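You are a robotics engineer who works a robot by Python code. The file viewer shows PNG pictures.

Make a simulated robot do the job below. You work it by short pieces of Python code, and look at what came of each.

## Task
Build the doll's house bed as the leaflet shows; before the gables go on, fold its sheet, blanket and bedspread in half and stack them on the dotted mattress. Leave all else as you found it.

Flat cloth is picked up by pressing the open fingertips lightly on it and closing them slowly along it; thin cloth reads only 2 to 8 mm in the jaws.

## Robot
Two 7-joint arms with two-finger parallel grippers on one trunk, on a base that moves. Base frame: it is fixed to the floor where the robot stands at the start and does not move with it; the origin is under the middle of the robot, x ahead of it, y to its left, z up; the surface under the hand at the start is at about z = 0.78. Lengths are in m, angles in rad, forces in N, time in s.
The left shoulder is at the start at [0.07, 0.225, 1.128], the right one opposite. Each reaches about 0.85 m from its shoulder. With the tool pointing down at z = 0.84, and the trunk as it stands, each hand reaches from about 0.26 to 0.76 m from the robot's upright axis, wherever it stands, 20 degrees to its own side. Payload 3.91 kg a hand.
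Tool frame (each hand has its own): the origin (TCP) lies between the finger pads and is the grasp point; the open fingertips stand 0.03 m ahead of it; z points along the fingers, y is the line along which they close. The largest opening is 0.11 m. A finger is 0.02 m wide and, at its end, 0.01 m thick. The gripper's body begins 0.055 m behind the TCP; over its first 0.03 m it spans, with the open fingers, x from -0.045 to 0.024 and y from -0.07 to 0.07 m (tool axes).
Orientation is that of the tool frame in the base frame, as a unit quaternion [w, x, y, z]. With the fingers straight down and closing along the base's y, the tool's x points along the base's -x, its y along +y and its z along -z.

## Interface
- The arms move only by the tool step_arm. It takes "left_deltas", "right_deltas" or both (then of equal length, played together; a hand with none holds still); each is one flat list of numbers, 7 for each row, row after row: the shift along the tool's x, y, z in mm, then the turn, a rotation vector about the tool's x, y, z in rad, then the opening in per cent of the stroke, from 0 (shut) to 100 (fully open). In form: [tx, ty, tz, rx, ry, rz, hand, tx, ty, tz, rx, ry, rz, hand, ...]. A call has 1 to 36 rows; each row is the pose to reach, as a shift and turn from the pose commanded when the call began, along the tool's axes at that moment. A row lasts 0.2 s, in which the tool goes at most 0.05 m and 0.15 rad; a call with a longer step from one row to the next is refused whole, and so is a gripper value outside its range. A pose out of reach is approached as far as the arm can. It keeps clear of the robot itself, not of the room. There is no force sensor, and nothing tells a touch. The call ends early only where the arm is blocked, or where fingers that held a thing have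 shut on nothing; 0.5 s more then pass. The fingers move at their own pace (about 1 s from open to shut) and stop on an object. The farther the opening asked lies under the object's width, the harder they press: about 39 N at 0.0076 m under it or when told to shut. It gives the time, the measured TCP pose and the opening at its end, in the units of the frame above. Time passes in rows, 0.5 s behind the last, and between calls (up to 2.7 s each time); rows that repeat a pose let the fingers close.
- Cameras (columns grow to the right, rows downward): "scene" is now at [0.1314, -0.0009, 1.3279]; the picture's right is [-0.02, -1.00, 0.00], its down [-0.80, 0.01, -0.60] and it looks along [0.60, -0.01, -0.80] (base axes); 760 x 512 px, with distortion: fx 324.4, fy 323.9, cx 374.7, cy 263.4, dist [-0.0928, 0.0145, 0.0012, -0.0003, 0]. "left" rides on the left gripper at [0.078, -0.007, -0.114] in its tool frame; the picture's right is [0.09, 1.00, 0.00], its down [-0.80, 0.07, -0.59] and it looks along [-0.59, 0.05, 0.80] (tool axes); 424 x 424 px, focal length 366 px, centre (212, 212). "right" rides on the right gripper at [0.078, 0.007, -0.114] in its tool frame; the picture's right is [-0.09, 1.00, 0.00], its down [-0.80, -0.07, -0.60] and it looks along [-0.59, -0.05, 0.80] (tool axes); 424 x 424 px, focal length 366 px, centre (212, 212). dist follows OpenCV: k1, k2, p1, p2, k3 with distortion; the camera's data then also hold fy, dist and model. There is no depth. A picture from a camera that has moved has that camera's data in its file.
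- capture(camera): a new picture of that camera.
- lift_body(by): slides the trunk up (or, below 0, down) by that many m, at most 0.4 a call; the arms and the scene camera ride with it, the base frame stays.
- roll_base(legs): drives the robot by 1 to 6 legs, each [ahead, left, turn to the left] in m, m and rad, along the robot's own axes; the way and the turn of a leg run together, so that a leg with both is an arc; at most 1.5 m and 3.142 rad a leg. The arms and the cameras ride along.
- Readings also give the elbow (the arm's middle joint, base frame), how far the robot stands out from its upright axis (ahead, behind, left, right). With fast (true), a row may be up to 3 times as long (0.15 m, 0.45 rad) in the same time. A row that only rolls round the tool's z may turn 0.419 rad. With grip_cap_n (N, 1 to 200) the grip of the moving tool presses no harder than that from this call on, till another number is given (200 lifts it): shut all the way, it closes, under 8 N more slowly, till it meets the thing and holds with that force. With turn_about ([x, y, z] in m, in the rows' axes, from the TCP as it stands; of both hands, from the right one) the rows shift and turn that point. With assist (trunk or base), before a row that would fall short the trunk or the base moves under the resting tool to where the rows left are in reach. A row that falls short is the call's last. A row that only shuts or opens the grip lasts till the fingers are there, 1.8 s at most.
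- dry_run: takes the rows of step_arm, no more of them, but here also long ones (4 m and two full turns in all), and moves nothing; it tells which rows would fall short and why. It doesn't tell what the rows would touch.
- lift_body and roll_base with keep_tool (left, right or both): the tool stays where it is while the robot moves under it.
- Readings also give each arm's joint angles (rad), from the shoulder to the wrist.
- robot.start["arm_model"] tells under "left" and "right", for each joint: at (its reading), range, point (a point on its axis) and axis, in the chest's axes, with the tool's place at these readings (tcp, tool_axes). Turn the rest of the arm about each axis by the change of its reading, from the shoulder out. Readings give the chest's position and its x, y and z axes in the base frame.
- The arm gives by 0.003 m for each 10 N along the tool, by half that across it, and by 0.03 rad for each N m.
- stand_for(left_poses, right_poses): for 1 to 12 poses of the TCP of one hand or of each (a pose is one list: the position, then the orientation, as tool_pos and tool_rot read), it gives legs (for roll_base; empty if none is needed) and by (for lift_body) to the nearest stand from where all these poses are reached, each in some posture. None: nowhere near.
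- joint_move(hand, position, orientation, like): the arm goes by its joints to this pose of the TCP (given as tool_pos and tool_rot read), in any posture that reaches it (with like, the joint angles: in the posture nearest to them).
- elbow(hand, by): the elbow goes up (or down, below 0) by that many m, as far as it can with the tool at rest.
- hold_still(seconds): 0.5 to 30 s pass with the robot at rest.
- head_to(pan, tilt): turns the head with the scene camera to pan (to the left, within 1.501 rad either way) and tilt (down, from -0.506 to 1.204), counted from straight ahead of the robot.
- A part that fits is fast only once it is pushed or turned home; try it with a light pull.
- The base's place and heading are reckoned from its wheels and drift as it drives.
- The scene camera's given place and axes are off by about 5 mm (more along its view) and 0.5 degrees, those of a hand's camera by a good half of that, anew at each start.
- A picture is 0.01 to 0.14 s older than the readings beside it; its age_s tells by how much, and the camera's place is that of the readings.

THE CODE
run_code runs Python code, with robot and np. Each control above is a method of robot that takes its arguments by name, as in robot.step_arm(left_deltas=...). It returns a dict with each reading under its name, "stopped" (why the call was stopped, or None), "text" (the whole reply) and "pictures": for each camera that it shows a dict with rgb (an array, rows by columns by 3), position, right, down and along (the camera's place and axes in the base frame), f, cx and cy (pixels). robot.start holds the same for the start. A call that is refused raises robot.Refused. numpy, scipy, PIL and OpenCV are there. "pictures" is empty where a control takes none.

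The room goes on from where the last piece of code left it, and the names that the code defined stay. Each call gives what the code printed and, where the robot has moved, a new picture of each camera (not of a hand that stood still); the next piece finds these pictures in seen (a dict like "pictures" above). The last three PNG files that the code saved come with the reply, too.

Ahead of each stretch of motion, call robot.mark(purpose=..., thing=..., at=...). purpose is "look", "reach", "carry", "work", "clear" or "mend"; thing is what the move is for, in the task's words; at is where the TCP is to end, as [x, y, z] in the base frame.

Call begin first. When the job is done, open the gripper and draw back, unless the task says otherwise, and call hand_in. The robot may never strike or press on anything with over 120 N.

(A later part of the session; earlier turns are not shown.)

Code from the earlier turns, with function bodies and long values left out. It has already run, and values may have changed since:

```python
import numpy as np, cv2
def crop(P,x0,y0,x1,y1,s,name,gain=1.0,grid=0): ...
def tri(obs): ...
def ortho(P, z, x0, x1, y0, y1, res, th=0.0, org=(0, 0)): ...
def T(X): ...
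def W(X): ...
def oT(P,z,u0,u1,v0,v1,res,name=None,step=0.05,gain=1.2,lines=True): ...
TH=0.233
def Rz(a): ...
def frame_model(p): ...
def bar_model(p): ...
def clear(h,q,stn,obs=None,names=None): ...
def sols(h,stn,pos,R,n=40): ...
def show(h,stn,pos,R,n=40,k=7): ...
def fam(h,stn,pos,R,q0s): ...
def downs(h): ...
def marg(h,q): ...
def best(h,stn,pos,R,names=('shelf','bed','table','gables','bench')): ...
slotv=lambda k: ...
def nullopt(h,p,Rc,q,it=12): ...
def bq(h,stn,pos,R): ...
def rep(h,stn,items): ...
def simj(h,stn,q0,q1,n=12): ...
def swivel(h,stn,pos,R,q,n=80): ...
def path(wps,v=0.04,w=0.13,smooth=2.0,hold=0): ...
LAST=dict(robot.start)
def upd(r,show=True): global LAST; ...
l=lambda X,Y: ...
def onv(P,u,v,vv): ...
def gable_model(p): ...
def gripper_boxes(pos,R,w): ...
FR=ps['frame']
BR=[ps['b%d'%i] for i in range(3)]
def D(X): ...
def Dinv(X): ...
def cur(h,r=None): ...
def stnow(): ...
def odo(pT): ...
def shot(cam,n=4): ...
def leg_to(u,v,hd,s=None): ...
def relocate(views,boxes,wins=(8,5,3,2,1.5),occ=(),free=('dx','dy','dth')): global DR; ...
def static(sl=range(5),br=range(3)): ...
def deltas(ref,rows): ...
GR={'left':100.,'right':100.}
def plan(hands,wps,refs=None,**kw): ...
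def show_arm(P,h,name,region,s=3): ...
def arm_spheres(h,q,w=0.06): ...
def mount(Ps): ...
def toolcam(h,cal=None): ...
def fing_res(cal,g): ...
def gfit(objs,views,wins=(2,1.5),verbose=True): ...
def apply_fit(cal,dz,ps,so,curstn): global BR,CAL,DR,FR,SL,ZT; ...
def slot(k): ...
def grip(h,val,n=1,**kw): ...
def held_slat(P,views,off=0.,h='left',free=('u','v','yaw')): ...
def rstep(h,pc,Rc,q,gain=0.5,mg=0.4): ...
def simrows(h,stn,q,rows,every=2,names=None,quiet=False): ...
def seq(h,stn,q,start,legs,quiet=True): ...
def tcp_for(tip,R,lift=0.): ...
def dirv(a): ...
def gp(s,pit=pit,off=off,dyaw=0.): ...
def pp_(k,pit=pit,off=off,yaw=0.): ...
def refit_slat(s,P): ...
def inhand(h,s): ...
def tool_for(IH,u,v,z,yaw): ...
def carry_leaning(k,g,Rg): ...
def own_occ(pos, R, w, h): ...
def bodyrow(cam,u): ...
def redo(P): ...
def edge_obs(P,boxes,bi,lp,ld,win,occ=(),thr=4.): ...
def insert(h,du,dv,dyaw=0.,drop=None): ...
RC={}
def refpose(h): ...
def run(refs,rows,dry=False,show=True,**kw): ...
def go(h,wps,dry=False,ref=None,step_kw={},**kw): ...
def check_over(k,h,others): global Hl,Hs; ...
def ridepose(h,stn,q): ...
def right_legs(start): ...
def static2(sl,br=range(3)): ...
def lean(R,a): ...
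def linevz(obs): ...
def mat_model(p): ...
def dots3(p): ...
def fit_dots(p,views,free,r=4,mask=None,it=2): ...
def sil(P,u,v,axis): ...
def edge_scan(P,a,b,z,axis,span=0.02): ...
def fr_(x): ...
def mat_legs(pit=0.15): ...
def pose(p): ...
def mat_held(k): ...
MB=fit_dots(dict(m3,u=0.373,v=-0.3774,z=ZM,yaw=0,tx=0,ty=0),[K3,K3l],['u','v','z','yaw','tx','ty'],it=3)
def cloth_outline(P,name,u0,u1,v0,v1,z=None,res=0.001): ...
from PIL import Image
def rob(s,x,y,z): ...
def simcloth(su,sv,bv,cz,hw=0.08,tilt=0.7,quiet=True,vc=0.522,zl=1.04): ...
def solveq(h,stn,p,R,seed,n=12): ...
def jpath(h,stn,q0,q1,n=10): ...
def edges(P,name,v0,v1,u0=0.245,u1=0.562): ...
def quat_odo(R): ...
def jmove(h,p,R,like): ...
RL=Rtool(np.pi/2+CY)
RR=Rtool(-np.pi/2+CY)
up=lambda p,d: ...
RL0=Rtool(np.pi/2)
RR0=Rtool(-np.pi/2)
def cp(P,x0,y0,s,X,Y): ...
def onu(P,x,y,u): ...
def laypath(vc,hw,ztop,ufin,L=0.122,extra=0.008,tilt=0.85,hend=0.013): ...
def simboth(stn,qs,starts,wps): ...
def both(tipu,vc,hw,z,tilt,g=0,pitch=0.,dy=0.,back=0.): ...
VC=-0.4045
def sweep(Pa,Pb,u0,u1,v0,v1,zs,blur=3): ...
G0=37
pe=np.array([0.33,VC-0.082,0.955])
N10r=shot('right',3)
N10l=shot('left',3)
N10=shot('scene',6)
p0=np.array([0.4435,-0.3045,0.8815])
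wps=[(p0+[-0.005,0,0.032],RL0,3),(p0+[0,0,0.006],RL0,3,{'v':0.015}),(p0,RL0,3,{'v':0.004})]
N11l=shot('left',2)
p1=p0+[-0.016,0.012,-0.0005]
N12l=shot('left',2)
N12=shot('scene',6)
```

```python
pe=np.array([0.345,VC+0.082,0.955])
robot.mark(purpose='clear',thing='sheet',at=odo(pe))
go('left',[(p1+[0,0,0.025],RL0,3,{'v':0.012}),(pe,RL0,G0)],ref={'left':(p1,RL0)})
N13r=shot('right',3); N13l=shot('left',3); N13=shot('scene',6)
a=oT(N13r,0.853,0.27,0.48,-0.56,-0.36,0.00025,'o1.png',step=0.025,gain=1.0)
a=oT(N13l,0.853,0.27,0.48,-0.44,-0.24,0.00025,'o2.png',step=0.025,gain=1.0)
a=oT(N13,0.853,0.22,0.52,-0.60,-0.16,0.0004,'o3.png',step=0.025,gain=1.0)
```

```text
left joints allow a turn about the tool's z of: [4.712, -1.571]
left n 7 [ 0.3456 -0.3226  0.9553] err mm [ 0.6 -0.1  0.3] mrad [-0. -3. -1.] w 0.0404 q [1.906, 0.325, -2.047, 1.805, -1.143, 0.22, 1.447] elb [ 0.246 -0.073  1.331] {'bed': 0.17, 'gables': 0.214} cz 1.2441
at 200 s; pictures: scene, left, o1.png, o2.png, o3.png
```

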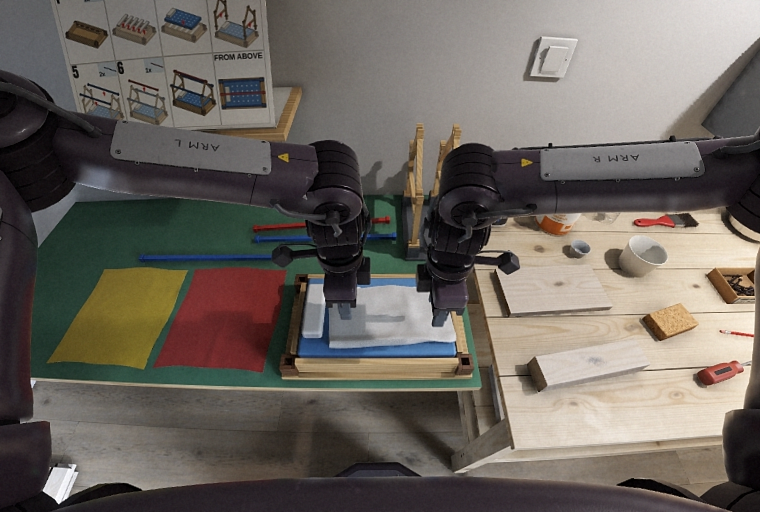

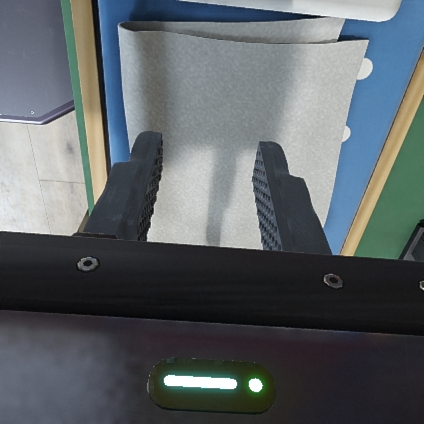

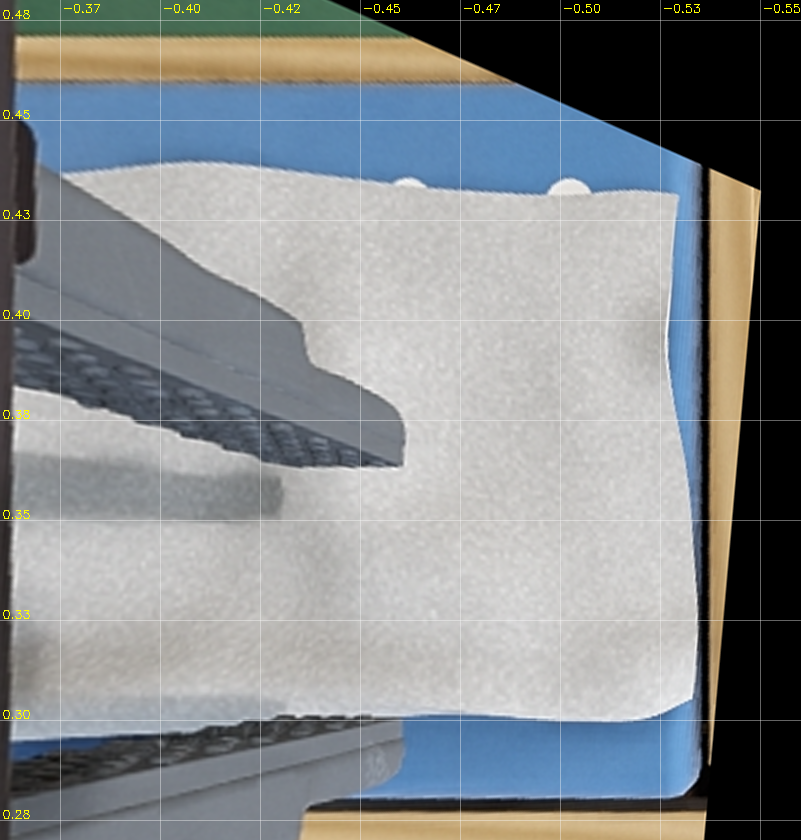

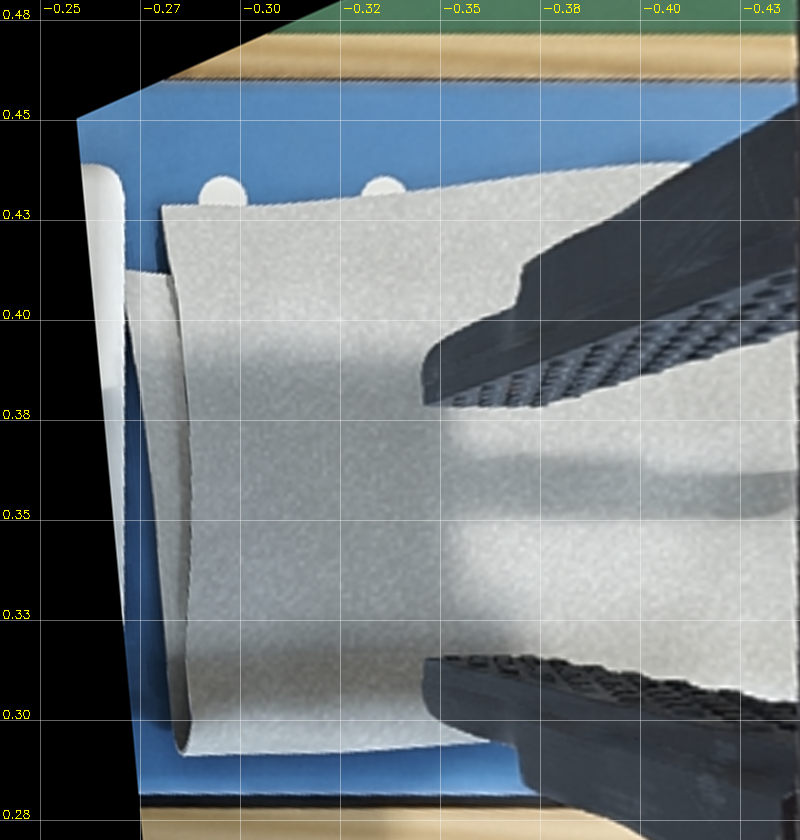

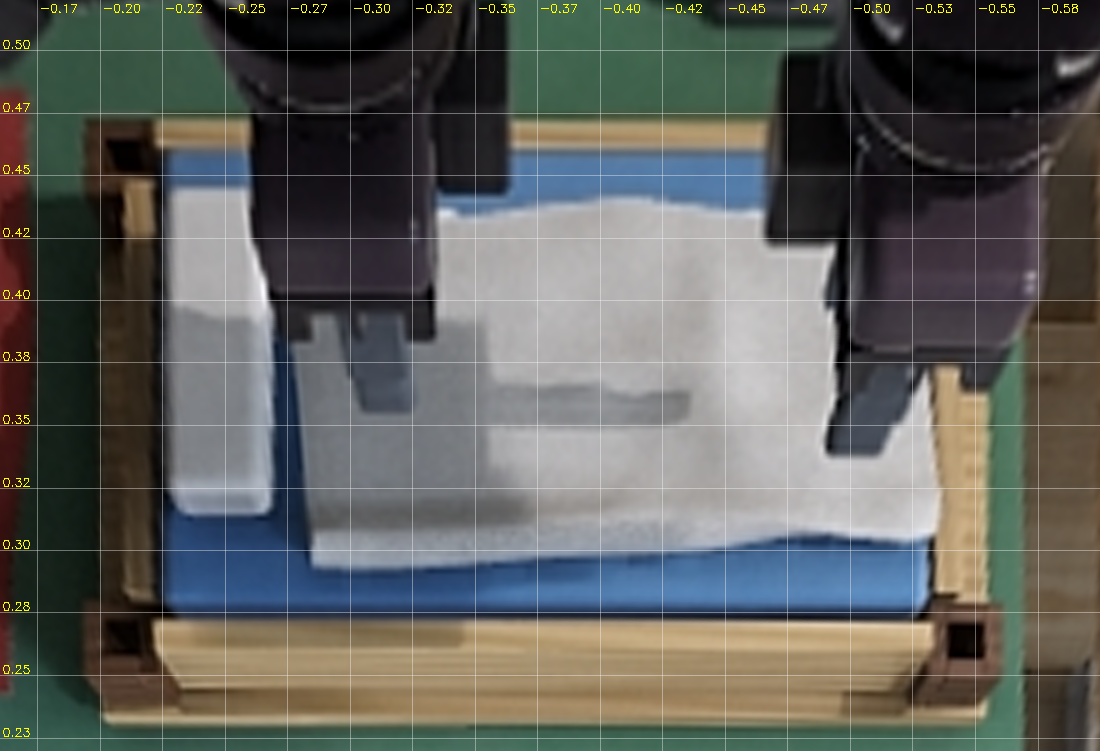

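```python
lg=leg_to(-0.10,0.272,0.0); print(lg)
robot.mark(purpose='reach',thing='blanket',at=odo([0.4105,0.33,0.811]))
upd(robot.roll_base(legs=[lg])); RC.clear()
Y1=shot('scene',6); Y1l=shot('left',2); Y1r=shot('right',2)
bx=frame_model(FR)+sum([bar_model(BR[i]) for i in range(3)],[])
Y1,=relocate([Y1],bx,wins=(10,8,5,3,2,1.5),occ=mat_model(MB))
Y1l=redo(Y1l); Y1r=redo(Y1r)
a=oT(Y1,ZT+0.0015,0.2,0.75,-0.3,0.5,0.0008,'o1.png')
a=oT(Y1l,ZT+0.0015,0.24,0.58,0.1,0.42,0.0005,'o2.png',step=0.025)
a=oT(Y1r,ZT+0.0015,0.24,0.58,0.1,0.42,0.0005,'o3.png',step=0.025)
```

```text
[-0.0006941109060200284, 0.6503478844933545, -0.004388569948251815]
left [0.3481 0.3139 0.9548] z [ 0.     0.003 -1.   ] x [0.02  1.    0.003] w 0.0404 q [1.904, 0.326, -2.049, 1.808, -1.143, 0.218, 1.447]
right [0.3303 0.1505 0.9552] z [-0.003 -0.002 -1.   ] x [-0.02  -1.     0.003] w 0.0404 q [1.859, 0.539, -1.991, 1.934, -1.237, 0.136, 1.372]
stn [-0.0955  0.266  -0.0147  1.2441] t 204.4
{'dx': 0.0015, 'dy': -0.0081, 'dth': -0.0003} n [631] med 0.22
DR [-0.0018  0.0101  0.0039]
at 204 s; pictures: scene, right, left, o1.png, o2.png, o3.png
```

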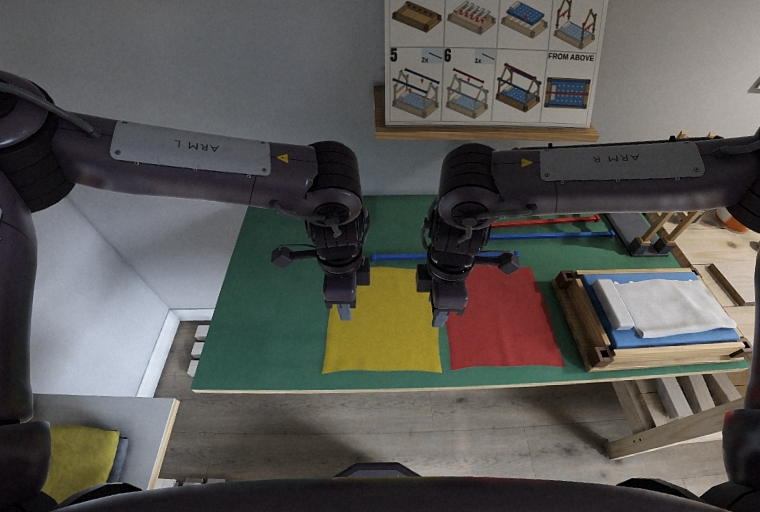

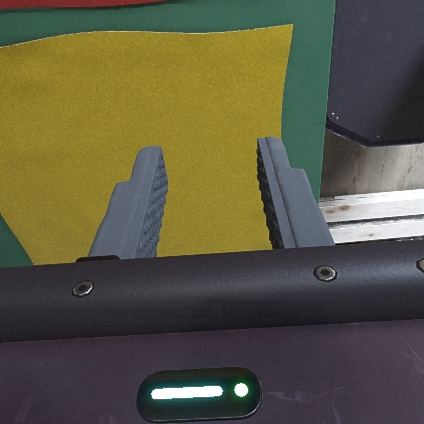

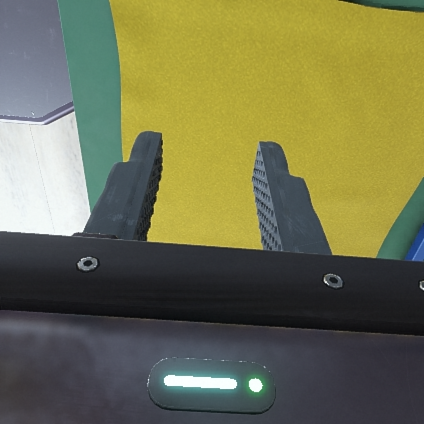

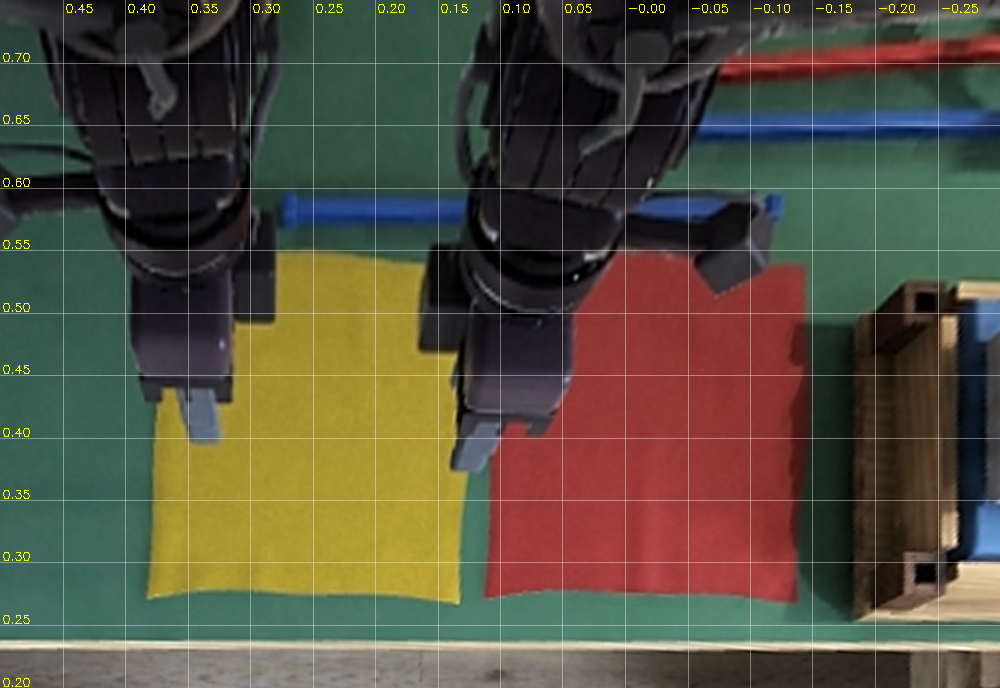

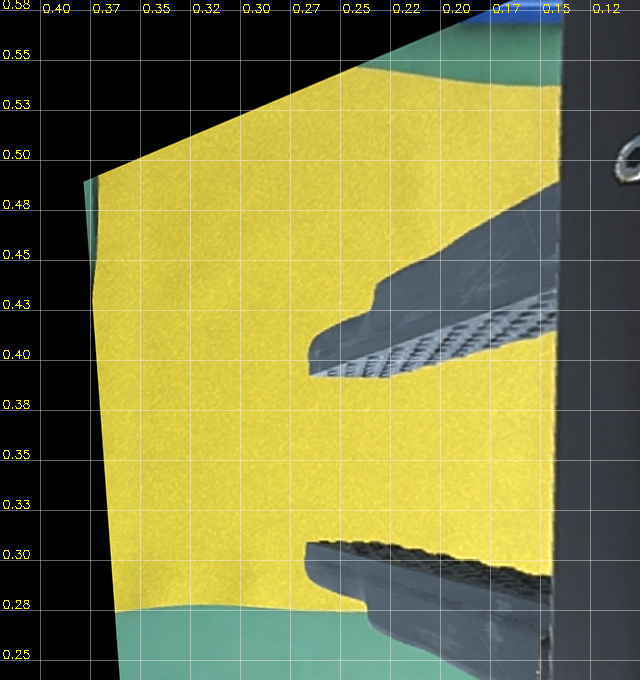

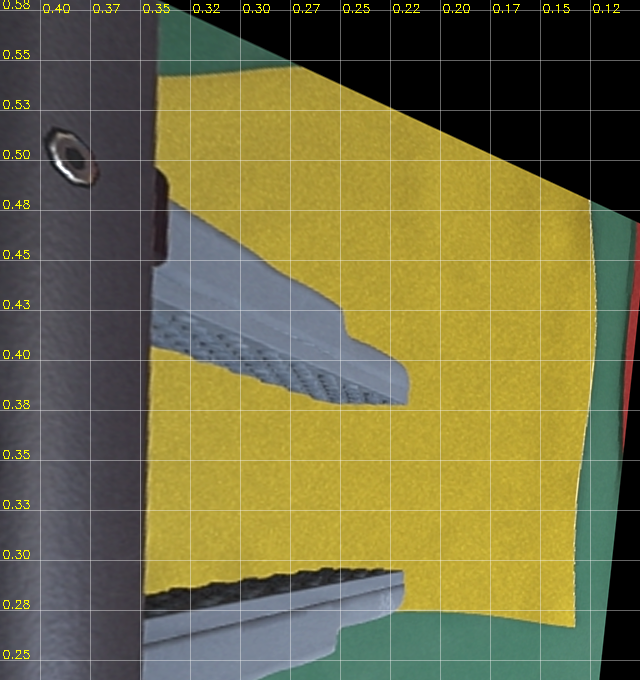

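```python
HW=0.083; GP=42
def pinch_poses(vc):
    return np.array([0.4105,vc+HW,0.8093]),np.array([0.4057,vc-HW,0.8093])
RLp=lean(RL,-0.005); RRp=lean(RR,-0.003)
pL,pR=pinch_poses(0.2485)
wps=[((up(pL,0.04),RLp,GP),(up(pR,0.04),RRp,GP)),((up(pL,0.010),RLp,GP),(up(pR,0.010),RRp,GP),{'v':0.02}),((pL,RLp,GP),(pR,RRp,GP),{'v':0.005})]
t=go(['left','right'],wps,dry=True); print(t); assert t.startswith('every')
go(['left','right'],wps)
Y2=shot('scene',6); Y2l=shot('left',2); Y2r=shot('right',2)
```

```text
every row is in reach
left joints allow a turn about the tool's z of: [4.363, -2.094]
right joints allow a turn about the tool's z of: [2.094, -4.363]
left n 9 [0.4107 0.3323 0.8115] err mm [0.2 0.8 2.2] mrad [ 3. -3.  1.] w 0.0452 q [1.604, 0.166, -2.225, 1.347, -0.941, 0.162, 1.21] elb [0.276 0.529 1.24 ] {'table': 0.088, 'shelf': 0.173} cz 1.2426
right n 9 [0.4055 0.1665 0.8115] err mm [-0.2  1.   2.2] mrad [-4. -1.  1.] w 0.0456 q [1.557, 0.312, -2.133, 1.401, -1.011, 0.073, 1.131] elb [ 0.259 -0.031  1.228] {'table': 0.087, 'shelf': 0.167} cz 1.2426
at 207 s; pictures: scene, right, left
```

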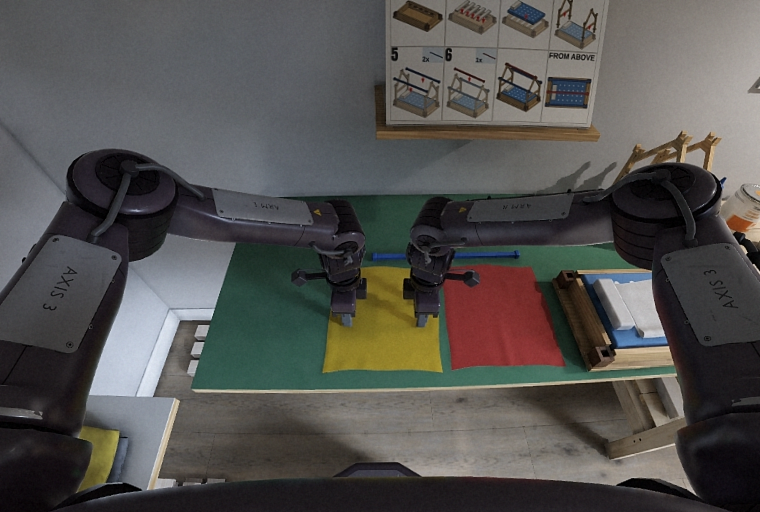

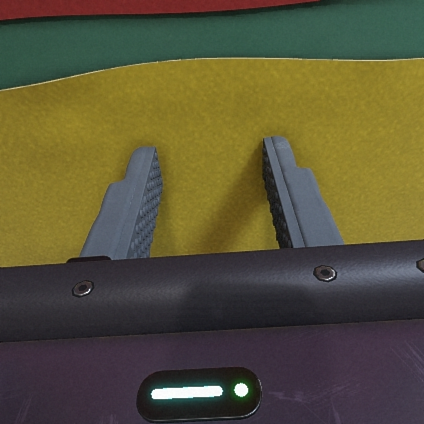

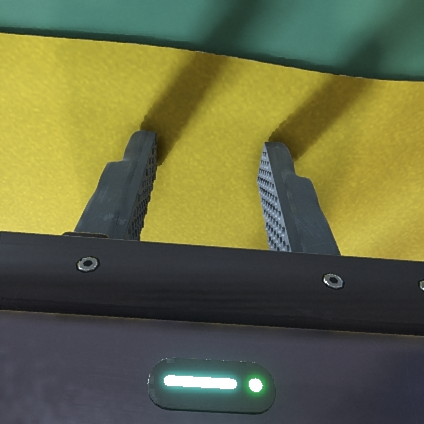

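```python
def closeto(vals):
    d=sum([[0,0,0,0,0,0,g] for g in vals],[])
    r=upd(robot.step_arm(left_deltas=d,right_deltas=d),False); GR['left']=GR['right']=vals[-1]
    print([(cur(h)[0].round(4),LAST[h+'_grip_width']) for h in('left','right')],LAST['clock'])
def texshift(Pa,Pb,uc,vc_,du=0.012,dv=0.012,rng=0.032,res=0.0004):
    z=ZT+0.001
    a=ortho(Pa,z,uc-du,uc+du,vc_-dv,vc_+dv,res,TH).astype(np.float32).mean(2)
    b=ortho(Pb,z,uc-du-rng,uc+du+rng,vc_-dv-0.006,vc_+dv+0.006,res,TH).astype(np.float32).mean(2)
    hp=lambda x:cv2.GaussianBlur(x,(0,0),0.8)-cv2.GaussianBlur(x,(0,0),4)
    r=cv2.matchTemplate(hp(b),hp(a),cv2.TM_CCOEFF_NORMED); i,j=np.unravel_index(r.argmax(),r.shape)
    return round((rng-i*res)*1000,1),round((0.006-j*res)*1000,1),round(float(r.max()),2)
def slips(Al,Ar,Bl,Br):
    for nm,A_,B_,p in (('L',Al,Bl,pL),('R',Ar,Br,pR)):
        print(nm,'near',texshift(A_,B_,p[0]-0.068,p[1]),'far',texshift(A_,B_,p[0]+0.068,p[1]))
robot.mark(purpose='work',thing='blanket',at=odo(pL))
Y2l=shot('left',5); Y2r=shot('right',5)
closeto([36,30,24])
Y3=shot('scene',6); Y3l=shot('left',5); Y3r=shot('right',5)
slips(Y2l,Y2r,Y3l,Y3r)
a=oT(Y2,ZT+0.0015,0.24,0.58,0.08,0.42,0.0006,None,step=0.025); b=oT(Y3,ZT+0.0015,0.24,0.58,0.08,0.42,0.0006,None,step=0.025)
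Image.fromarray(np.hstack([a,b])).save('o1.png')
```

```text
[(array([0.4114, 0.332 , 0.8115]), 0.0256), (array([0.4058, 0.1667, 0.8115]), 0.0248)] 208.1
L near (np.float64(6.8), np.float64(-1.2), 0.88) far (np.float64(-5.6), np.float64(-0.4), 0.89)
R near (np.float64(10.4), np.float64(-0.4), 0.9) far (np.float64(-5.6), np.float64(0.4), 0.9)
at 208 s; pictures: scene, right, left, o1.png
```

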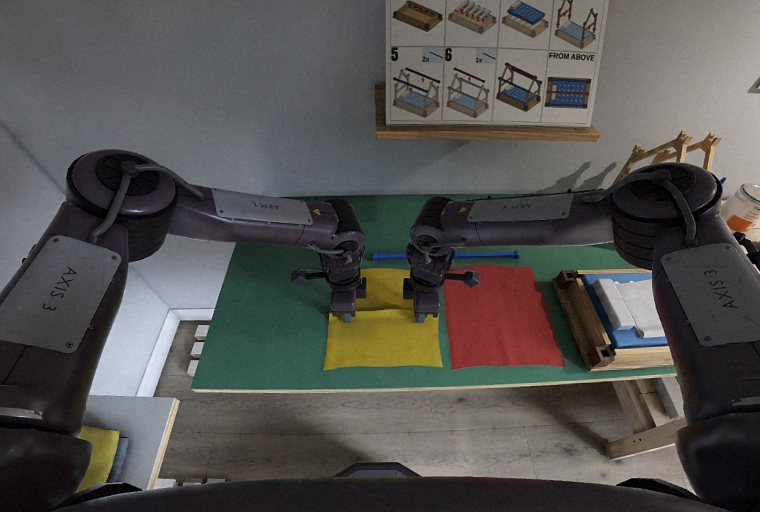

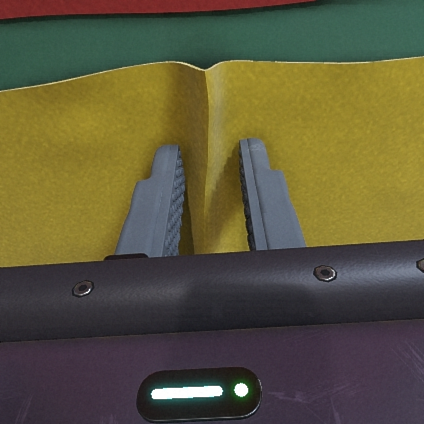

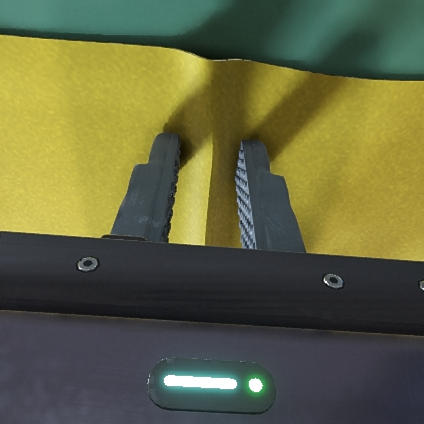

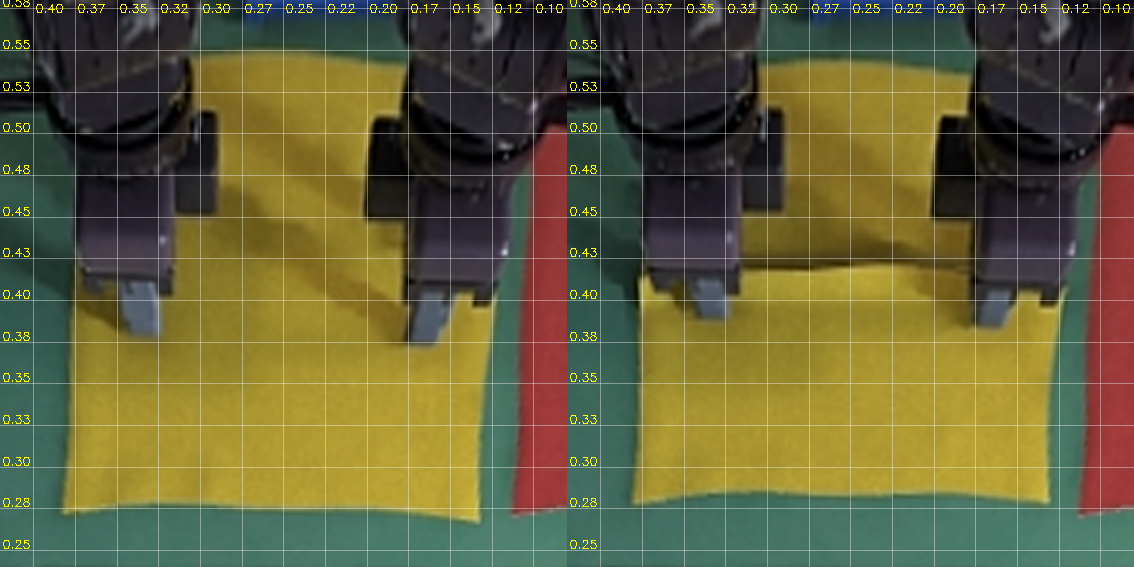

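```python
closeto([18,12,6,0,0])
Y4=shot('scene',6); Y4l=shot('left',5); Y4r=shot('right',5)
slips(Y2l,Y2r,Y4l,Y4r)
b=oT(Y4,ZT+0.0015,0.24,0.58,0.08,0.42,0.0006,'o1.png',step=0.025)
```

```text
[(array([0.4114, 0.332 , 0.8115]), 0.002), (array([0.406 , 0.167 , 0.8115]), 0.002)] 210.9
L near (np.float64(14.0), np.float64(-1.2), 0.92) far (np.float64(-15.2), np.float64(-0.4), 0.88)
R near (np.float64(16.8), np.float64(-0.4), 0.89) far (np.float64(-14.8), np.float64(1.2), 0.9)
at 211 s; pictures: scene, right, left, o1.png
```

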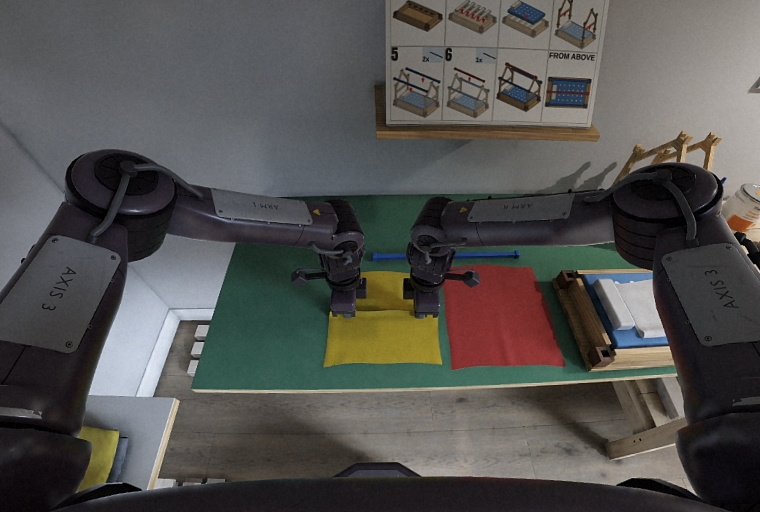

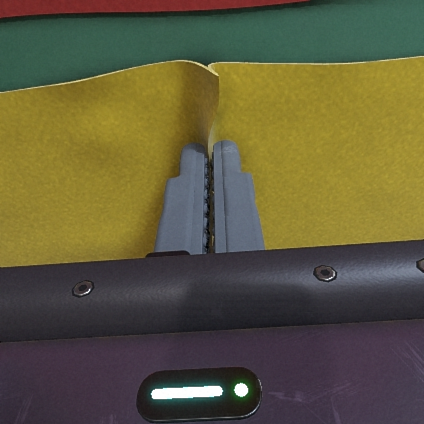

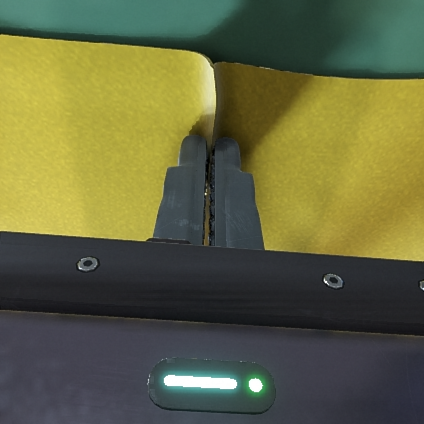

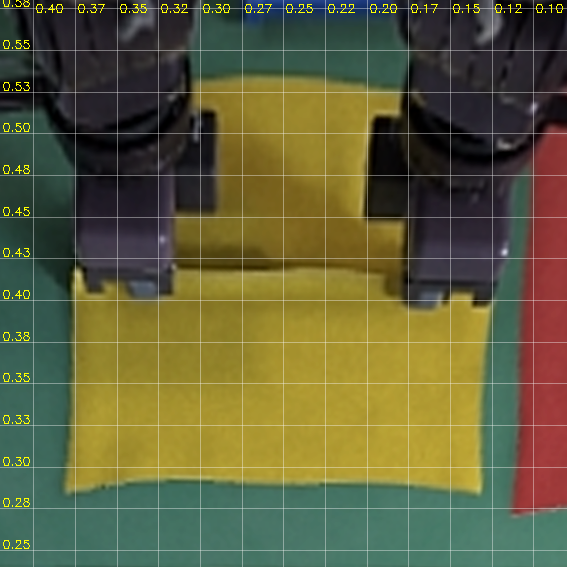

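```python
def lift_cloth(pL,pR,name):
    s1=stnow(); vc=(pL[1]+pR[1])/2
    Rh=Rz(s1[2])
    c=np.array([s1[0]+0.545,vc,1.055])
    eL=c+Rh@[0,HW,0]; eR=c-Rh@[0,HW,0]
    wps=[((up(pL,0.03),RL,0),(up(pR,0.03),RR,0),{'v':0.015}),((up(pL,0.15),RL,0),(up(pR,0.15),RR,0),{'v':0.025}),((eL,Rh@RL0,0),(eR,Rh@RR0,0),{'v':0.025})]
    ref={'left':(pL,RLp),'right':(pR,RRp)}
    t=go(['left','right'],wps,dry=True,ref=ref); print(t); assert t.startswith('every')
    robot.mark(purpose='work',thing=name,at=odo(eL))
    go(['left','right'],wps,smooth=3,ref=ref)
lift_cloth(pL,pR,'blanket')
Y5=shot('scene',6); Y5l=shot('left',3); Y5r=shot('right',3)
crop(Y5,280,130,510,330,4,'o1.png',1.5)
crop(Y5r,150,0,290,200,4,'o2.png',1.3); crop(Y5l,150,0,290,200,4,'o3.png',1.0)
```

```text
every row is in reach
left joints allow a turn about the tool's z of: [4.363, -1.92]
right joints allow a turn about the tool's z of: [1.92, -4.363]
left n 14 [0.4507 0.3324 1.0551] err mm [0.1 0.9 0.1] mrad [-3. -2. -4.] w 0.002 q [2.051, 0.22, -2.065, 1.395, -1.272, 0.522, 1.136] elb [0.244 0.544 1.374] {'shelf': 0.108, 'leaf': 0.152} cz 1.2445
right n 14 [0.4479 0.1666 1.0548] err mm [-0.3  1.1 -0.2] mrad [ 2.  1. -5.] w 0.002 q [2.073, 0.307, -2.096, 1.45, -1.269, 0.515, 1.1] elb [ 0.229 -0.029  1.376] {'shelf': 0.108, 'leaf': 0.148} cz 1.2445
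at 215 s; pictures: scene, right, left, o1.png, o2.png, o3.png
```

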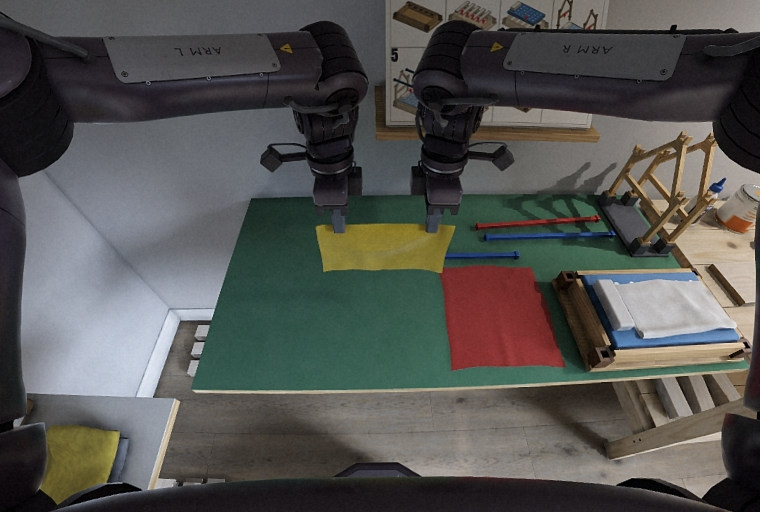

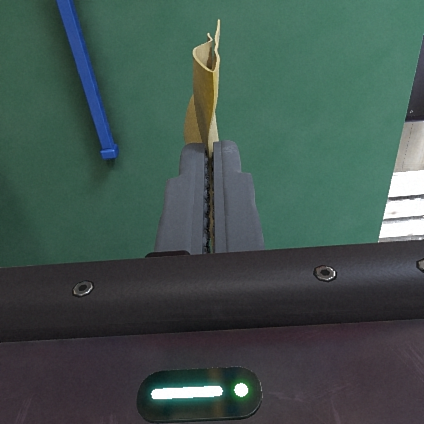

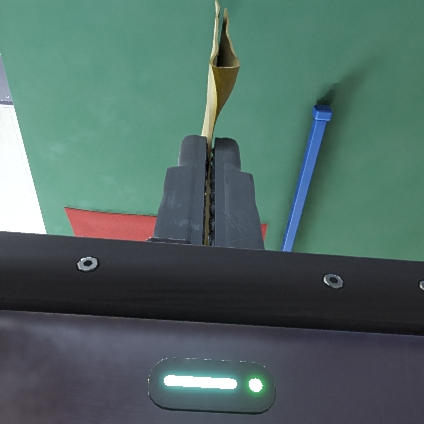

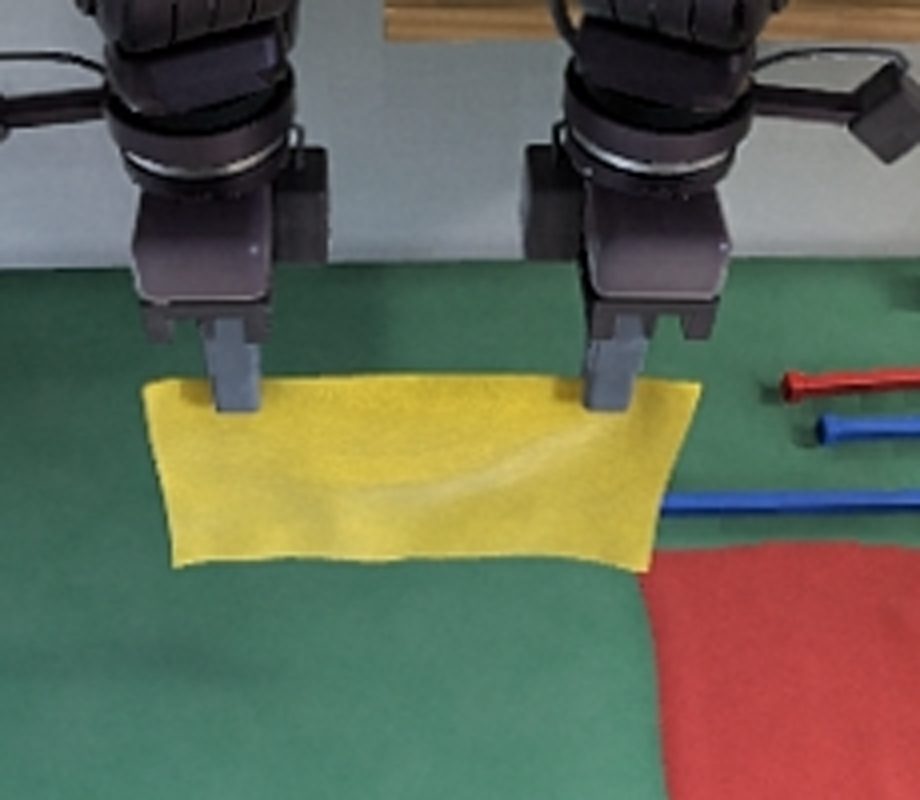

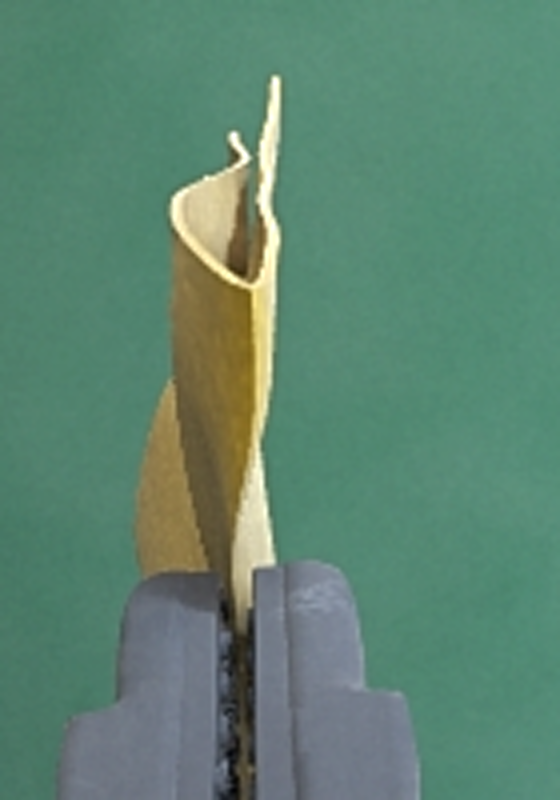

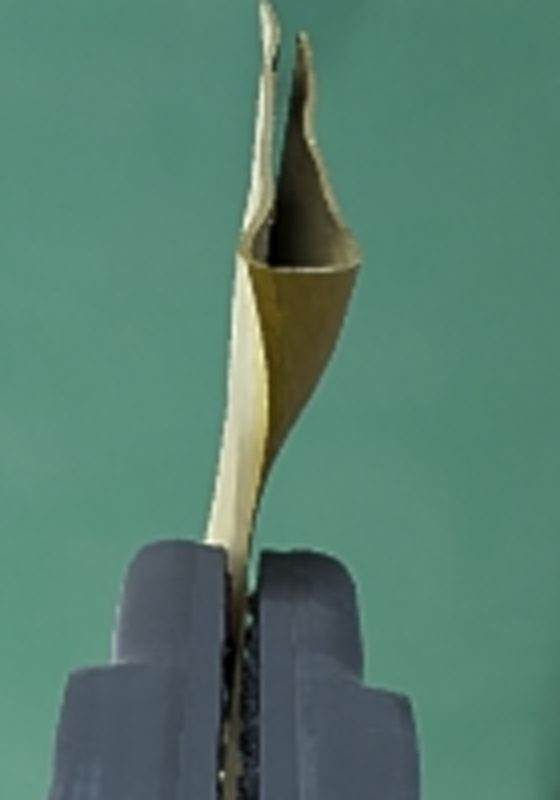

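```python
for nm,a,b in (('near corner R',(648,572),(275,76)),('fold end R',(700,385),(250,285))):
    X,e=tri([cp(Y5,280,130,4,*a),cp(Y5r,150,0,4,*b)]); print(nm,T(X).round(4),e)
for a in ((174,569),(144,387),(420,560),(400,376)): print(a,onu(*cp(Y5,280,130,4,*a),0.449).round(4))
s1=stnow(); off=Rz(-s1[2])@((cur('left')[0]+cur('right')[0])/2-[s1[0],s1[1],0]); print(off)
lg=leg_to(-0.10,-0.402-off[1],0.0); print(lg)
robot.mark(purpose='carry',thing='blanket',at=odo([0.295,-0.319,0.888]))
upd(robot.roll_base(legs=[lg])); RC.clear()
Y6=shot('scene',6)
bx=frame_model(FR)+bar_model(BR[0])
Y6,=relocate([Y6],bx,wins=(12,8,5,3,2,1.5),occ=mat_model(MB))
a=oT(Y6,0.853,0.22,0.52,-0.60,-0.16,0.0004,'o2.png',step=0.025,gain=1.0)
print(cur('left')[0],cur('right')[0],stnow())
```

```text
near corner R [0.4372 0.1291 0.9034] [array([-0., -0.]), array([ 0. , -0.1])]
fold end R [0.4424 0.1253 1.036 ] [array([0.2, 0.1]), array([-0.5,  1.1])]
(174, 569) [0.449  0.378  0.8983]
(144, 387) [0.449  0.3738 1.0345]
(420, 560) [0.449  0.2479 0.902 ]
(400, 376) [0.449  0.2593 1.0382]
[ 0.5442 -0.0182  1.0549]
[-0.0007807286832782391, -0.659213031698676, 0.014175249955964125]
left [ 0.4415 -0.3051  1.0551] z [ 0.001 -0.002 -1.   ] x [-0.002  1.    -0.002] w 0.002 q [2.053, 0.222, -2.066, 1.396, -1.272, 0.522, 1.134]
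right [ 0.4419 -0.4709  1.0546] z [-0.002  0.003 -1.   ] x [-0.001 -1.    -0.003] w 0.002 q [2.073, 0.305, -2.096, 1.45, -1.269, 0.515, 1.101]
stn [-0.1025 -0.3735  0.0047  1.2445] t 218.5
{'dx': -0.0061, 'dy': 0.0074, 'dth': 0.0017} n [488] med 0.17
DR [0.0048 0.0035 0.0022]
[ 0.4458 -0.3138  1.0551] [ 0.4458 -0.4796  1.0546] (np.float64(-0.09836930020605472), np.float64(-0.3812386596913834), np.float64(0.0029793003550764477), np.float64(1.2445))
at 219 s; pictures: scene, right, left, o2.png
```

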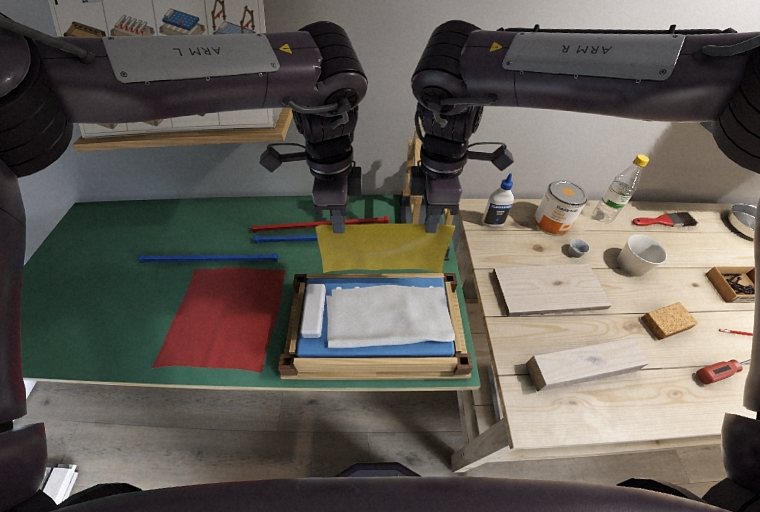

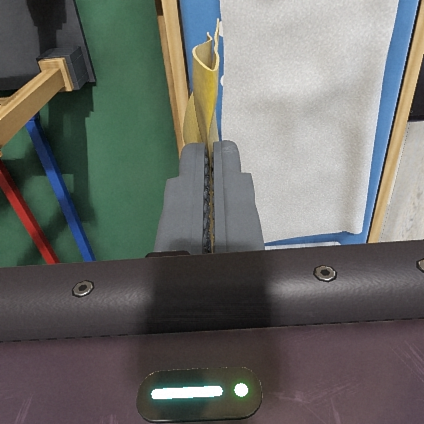

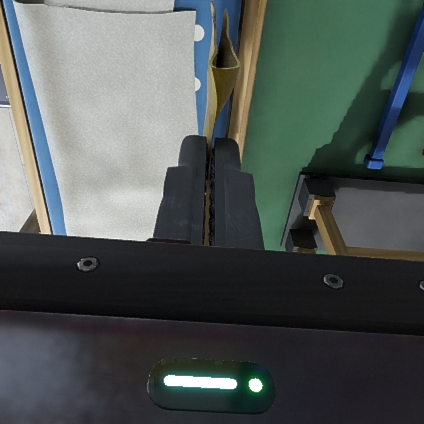

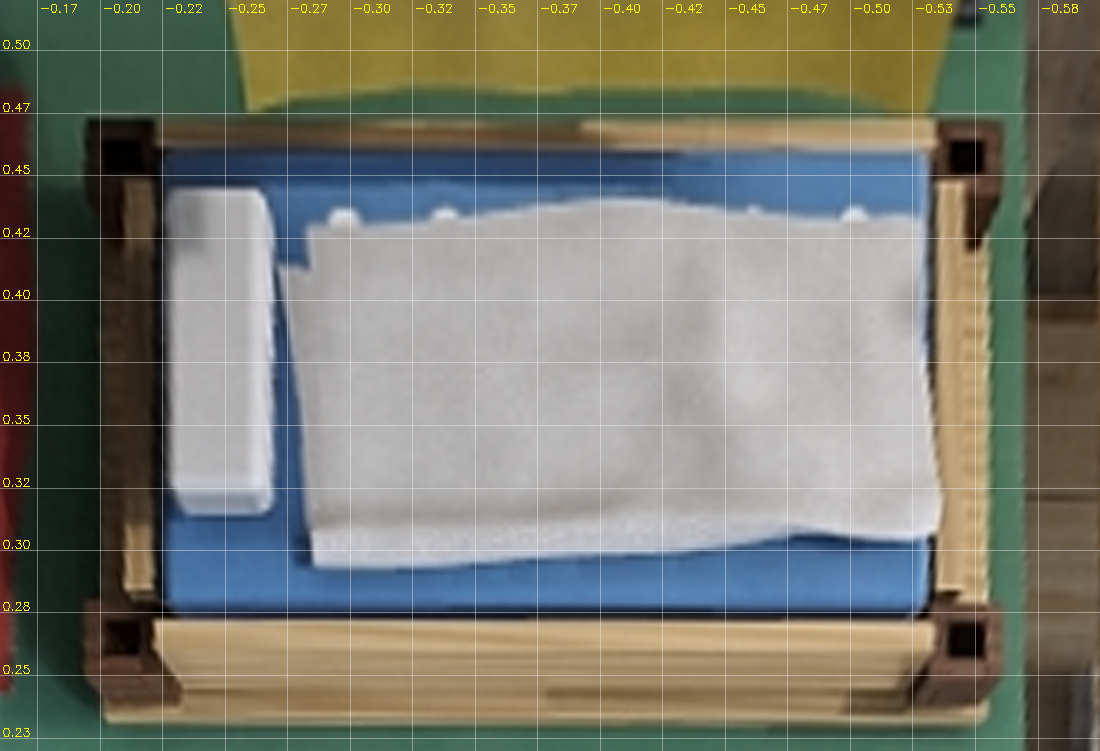

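```python
VC=-0.4035; tl=0.75
wps=laypath(VC,HW,0.852,0.319,extra=0.005,tilt=tl,hend=0.015)
t=go(['left','right'],wps,dry=True); print(t); assert t.startswith('every')
robot.mark(purpose='carry',thing='blanket',at=odo(wps[-1][0][0]))
go(['left','right'],wps)
Y7=shot('scene',6)
a=oT(Y7,0.856,0.22,0.52,-0.60,-0.16,0.0004,'o2.png',step=0.025,gain=1.0)
```

```text
every row is in reach
left joints allow a turn about the tool's z of: [1.92, -0.873]
right joints allow a turn about the tool's z of: [5.236, -1.047]
left n 17 [ 0.2988 -0.3192  0.8883] err mm [ 0.3  1.3 -0.7] mrad [ 1. -2. -1.] w 0.002 q [1.714, 0.042, -2.276, 2.129, -1.309, -0.892, 2.19] elb [ 0.267 -0.155  1.275] {'bed': 0.064, 'table': 0.118} cz 1.2446
right n 17 [ 0.299  -0.4849  0.8891] err mm [0.4 1.6 0.1] mrad [ 3. -3.  2.] w 0.002 q [1.667, 0.326, -2.272, 2.225, -1.23, -1.042, 1.95] elb [ 0.259 -0.684  1.259] {'bed': 0.065, 'table': 0.118} cz 1.2446
at 222 s; pictures: scene, right, left, o2.png
```

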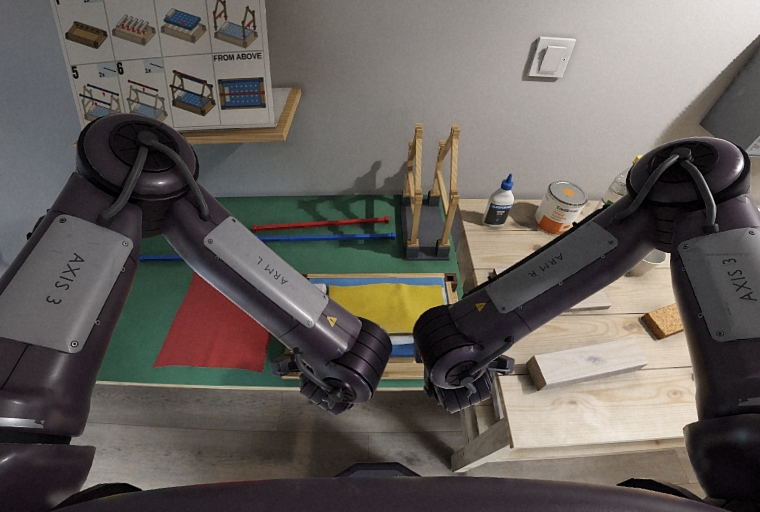

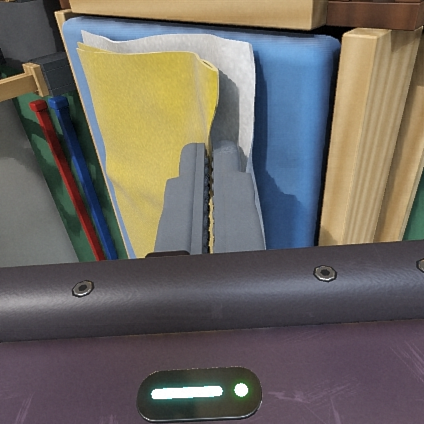

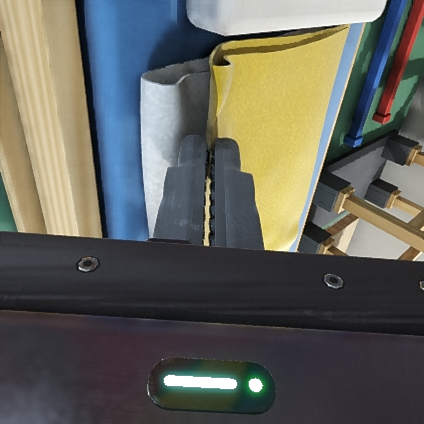

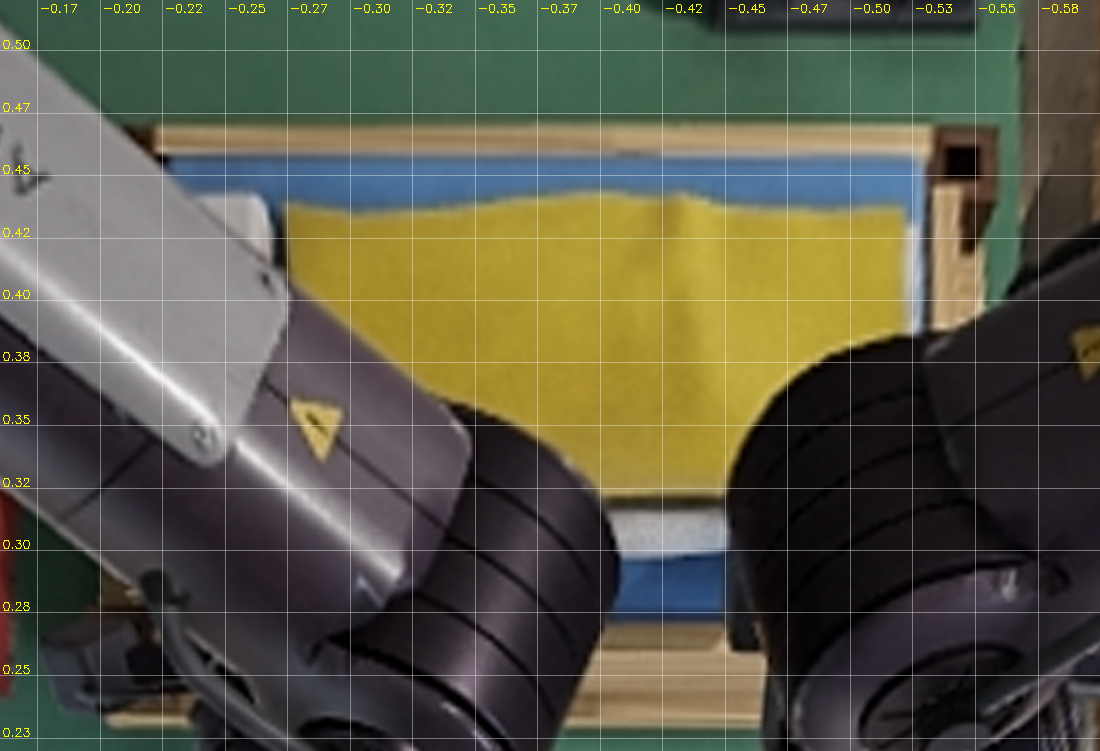

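```python
def release_cloth(ut,zt,name,gend=GP):
    w2=[both(ut,VC,HW,zt,tl,18,dy=0.009)+({'t':2},),both(ut,VC,HW+0.0005,zt,tl,20,dy=0.010)+({'t':1.5},),both(ut,VC,HW+0.002,zt,tl,20,dy=0.010,back=0.035)+({'v':0.014},),
        ((np.array([0.345,VC+0.085,0.955]),RL0,gend),(np.array([0.345,VC-0.085,0.955]),RR0,gend),{'v':0.03})]
    t=go(['left','right'],w2,dry=True); print(t); assert t.startswith('every row')
    robot.mark(purpose='clear',thing=name,at=odo(w2[-1][0][0]))
    go(['left','right'],w2)
def look_stack(z):
    S_=shot('scene',6); L_=shot('left',3); R_=shot('right',3)
    oT(R_,z,0.27,0.48,-0.56,-0.36,0.00025,'o1.png',step=0.025,gain=1.0)
    oT(L_,z,0.27,0.48,-0.44,-0.24,0.00025,'o2.png',step=0.025,gain=1.0)
    oT(S_,z,0.22,0.52,-0.60,-0.16,0.0004,'o3.png',step=0.025,gain=1.0)
    return S_,L_,R_
release_cloth(0.319,0.867,'blanket')
Y8,Y8l,Y8r=look_stack(0.857)
```

```text
every row is in reach
left joints allow a turn about the tool's z of: [4.712, -1.571]
right joints allow a turn about the tool's z of: [1.745, -4.538]
left n 14 [ 0.3449 -0.3182  0.9549] err mm [-0.1  0.3 -0.1] mrad [-7.  2. -4.] w 0.046 q [1.93, 0.335, -2.08, 1.819, -1.11, 0.236, 1.445] elb [ 0.242 -0.07   1.337] {'bed': 0.169, 'gables': 0.217} cz 1.2439
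right n 14 [ 0.3445 -0.4885  0.9551] err mm [-0.5  0.   0.1] mrad [-3.  0.  2.] w 0.046 q [1.855, 0.529, -1.993, 1.878, -1.236, 0.147, 1.325] elb [ 0.23  -0.738  1.311] {'bed': 0.17, 'gables': 0.182} cz 1.2439
at 226 s; pictures: scene, right, left, o1.png, o2.png, o3.png
```

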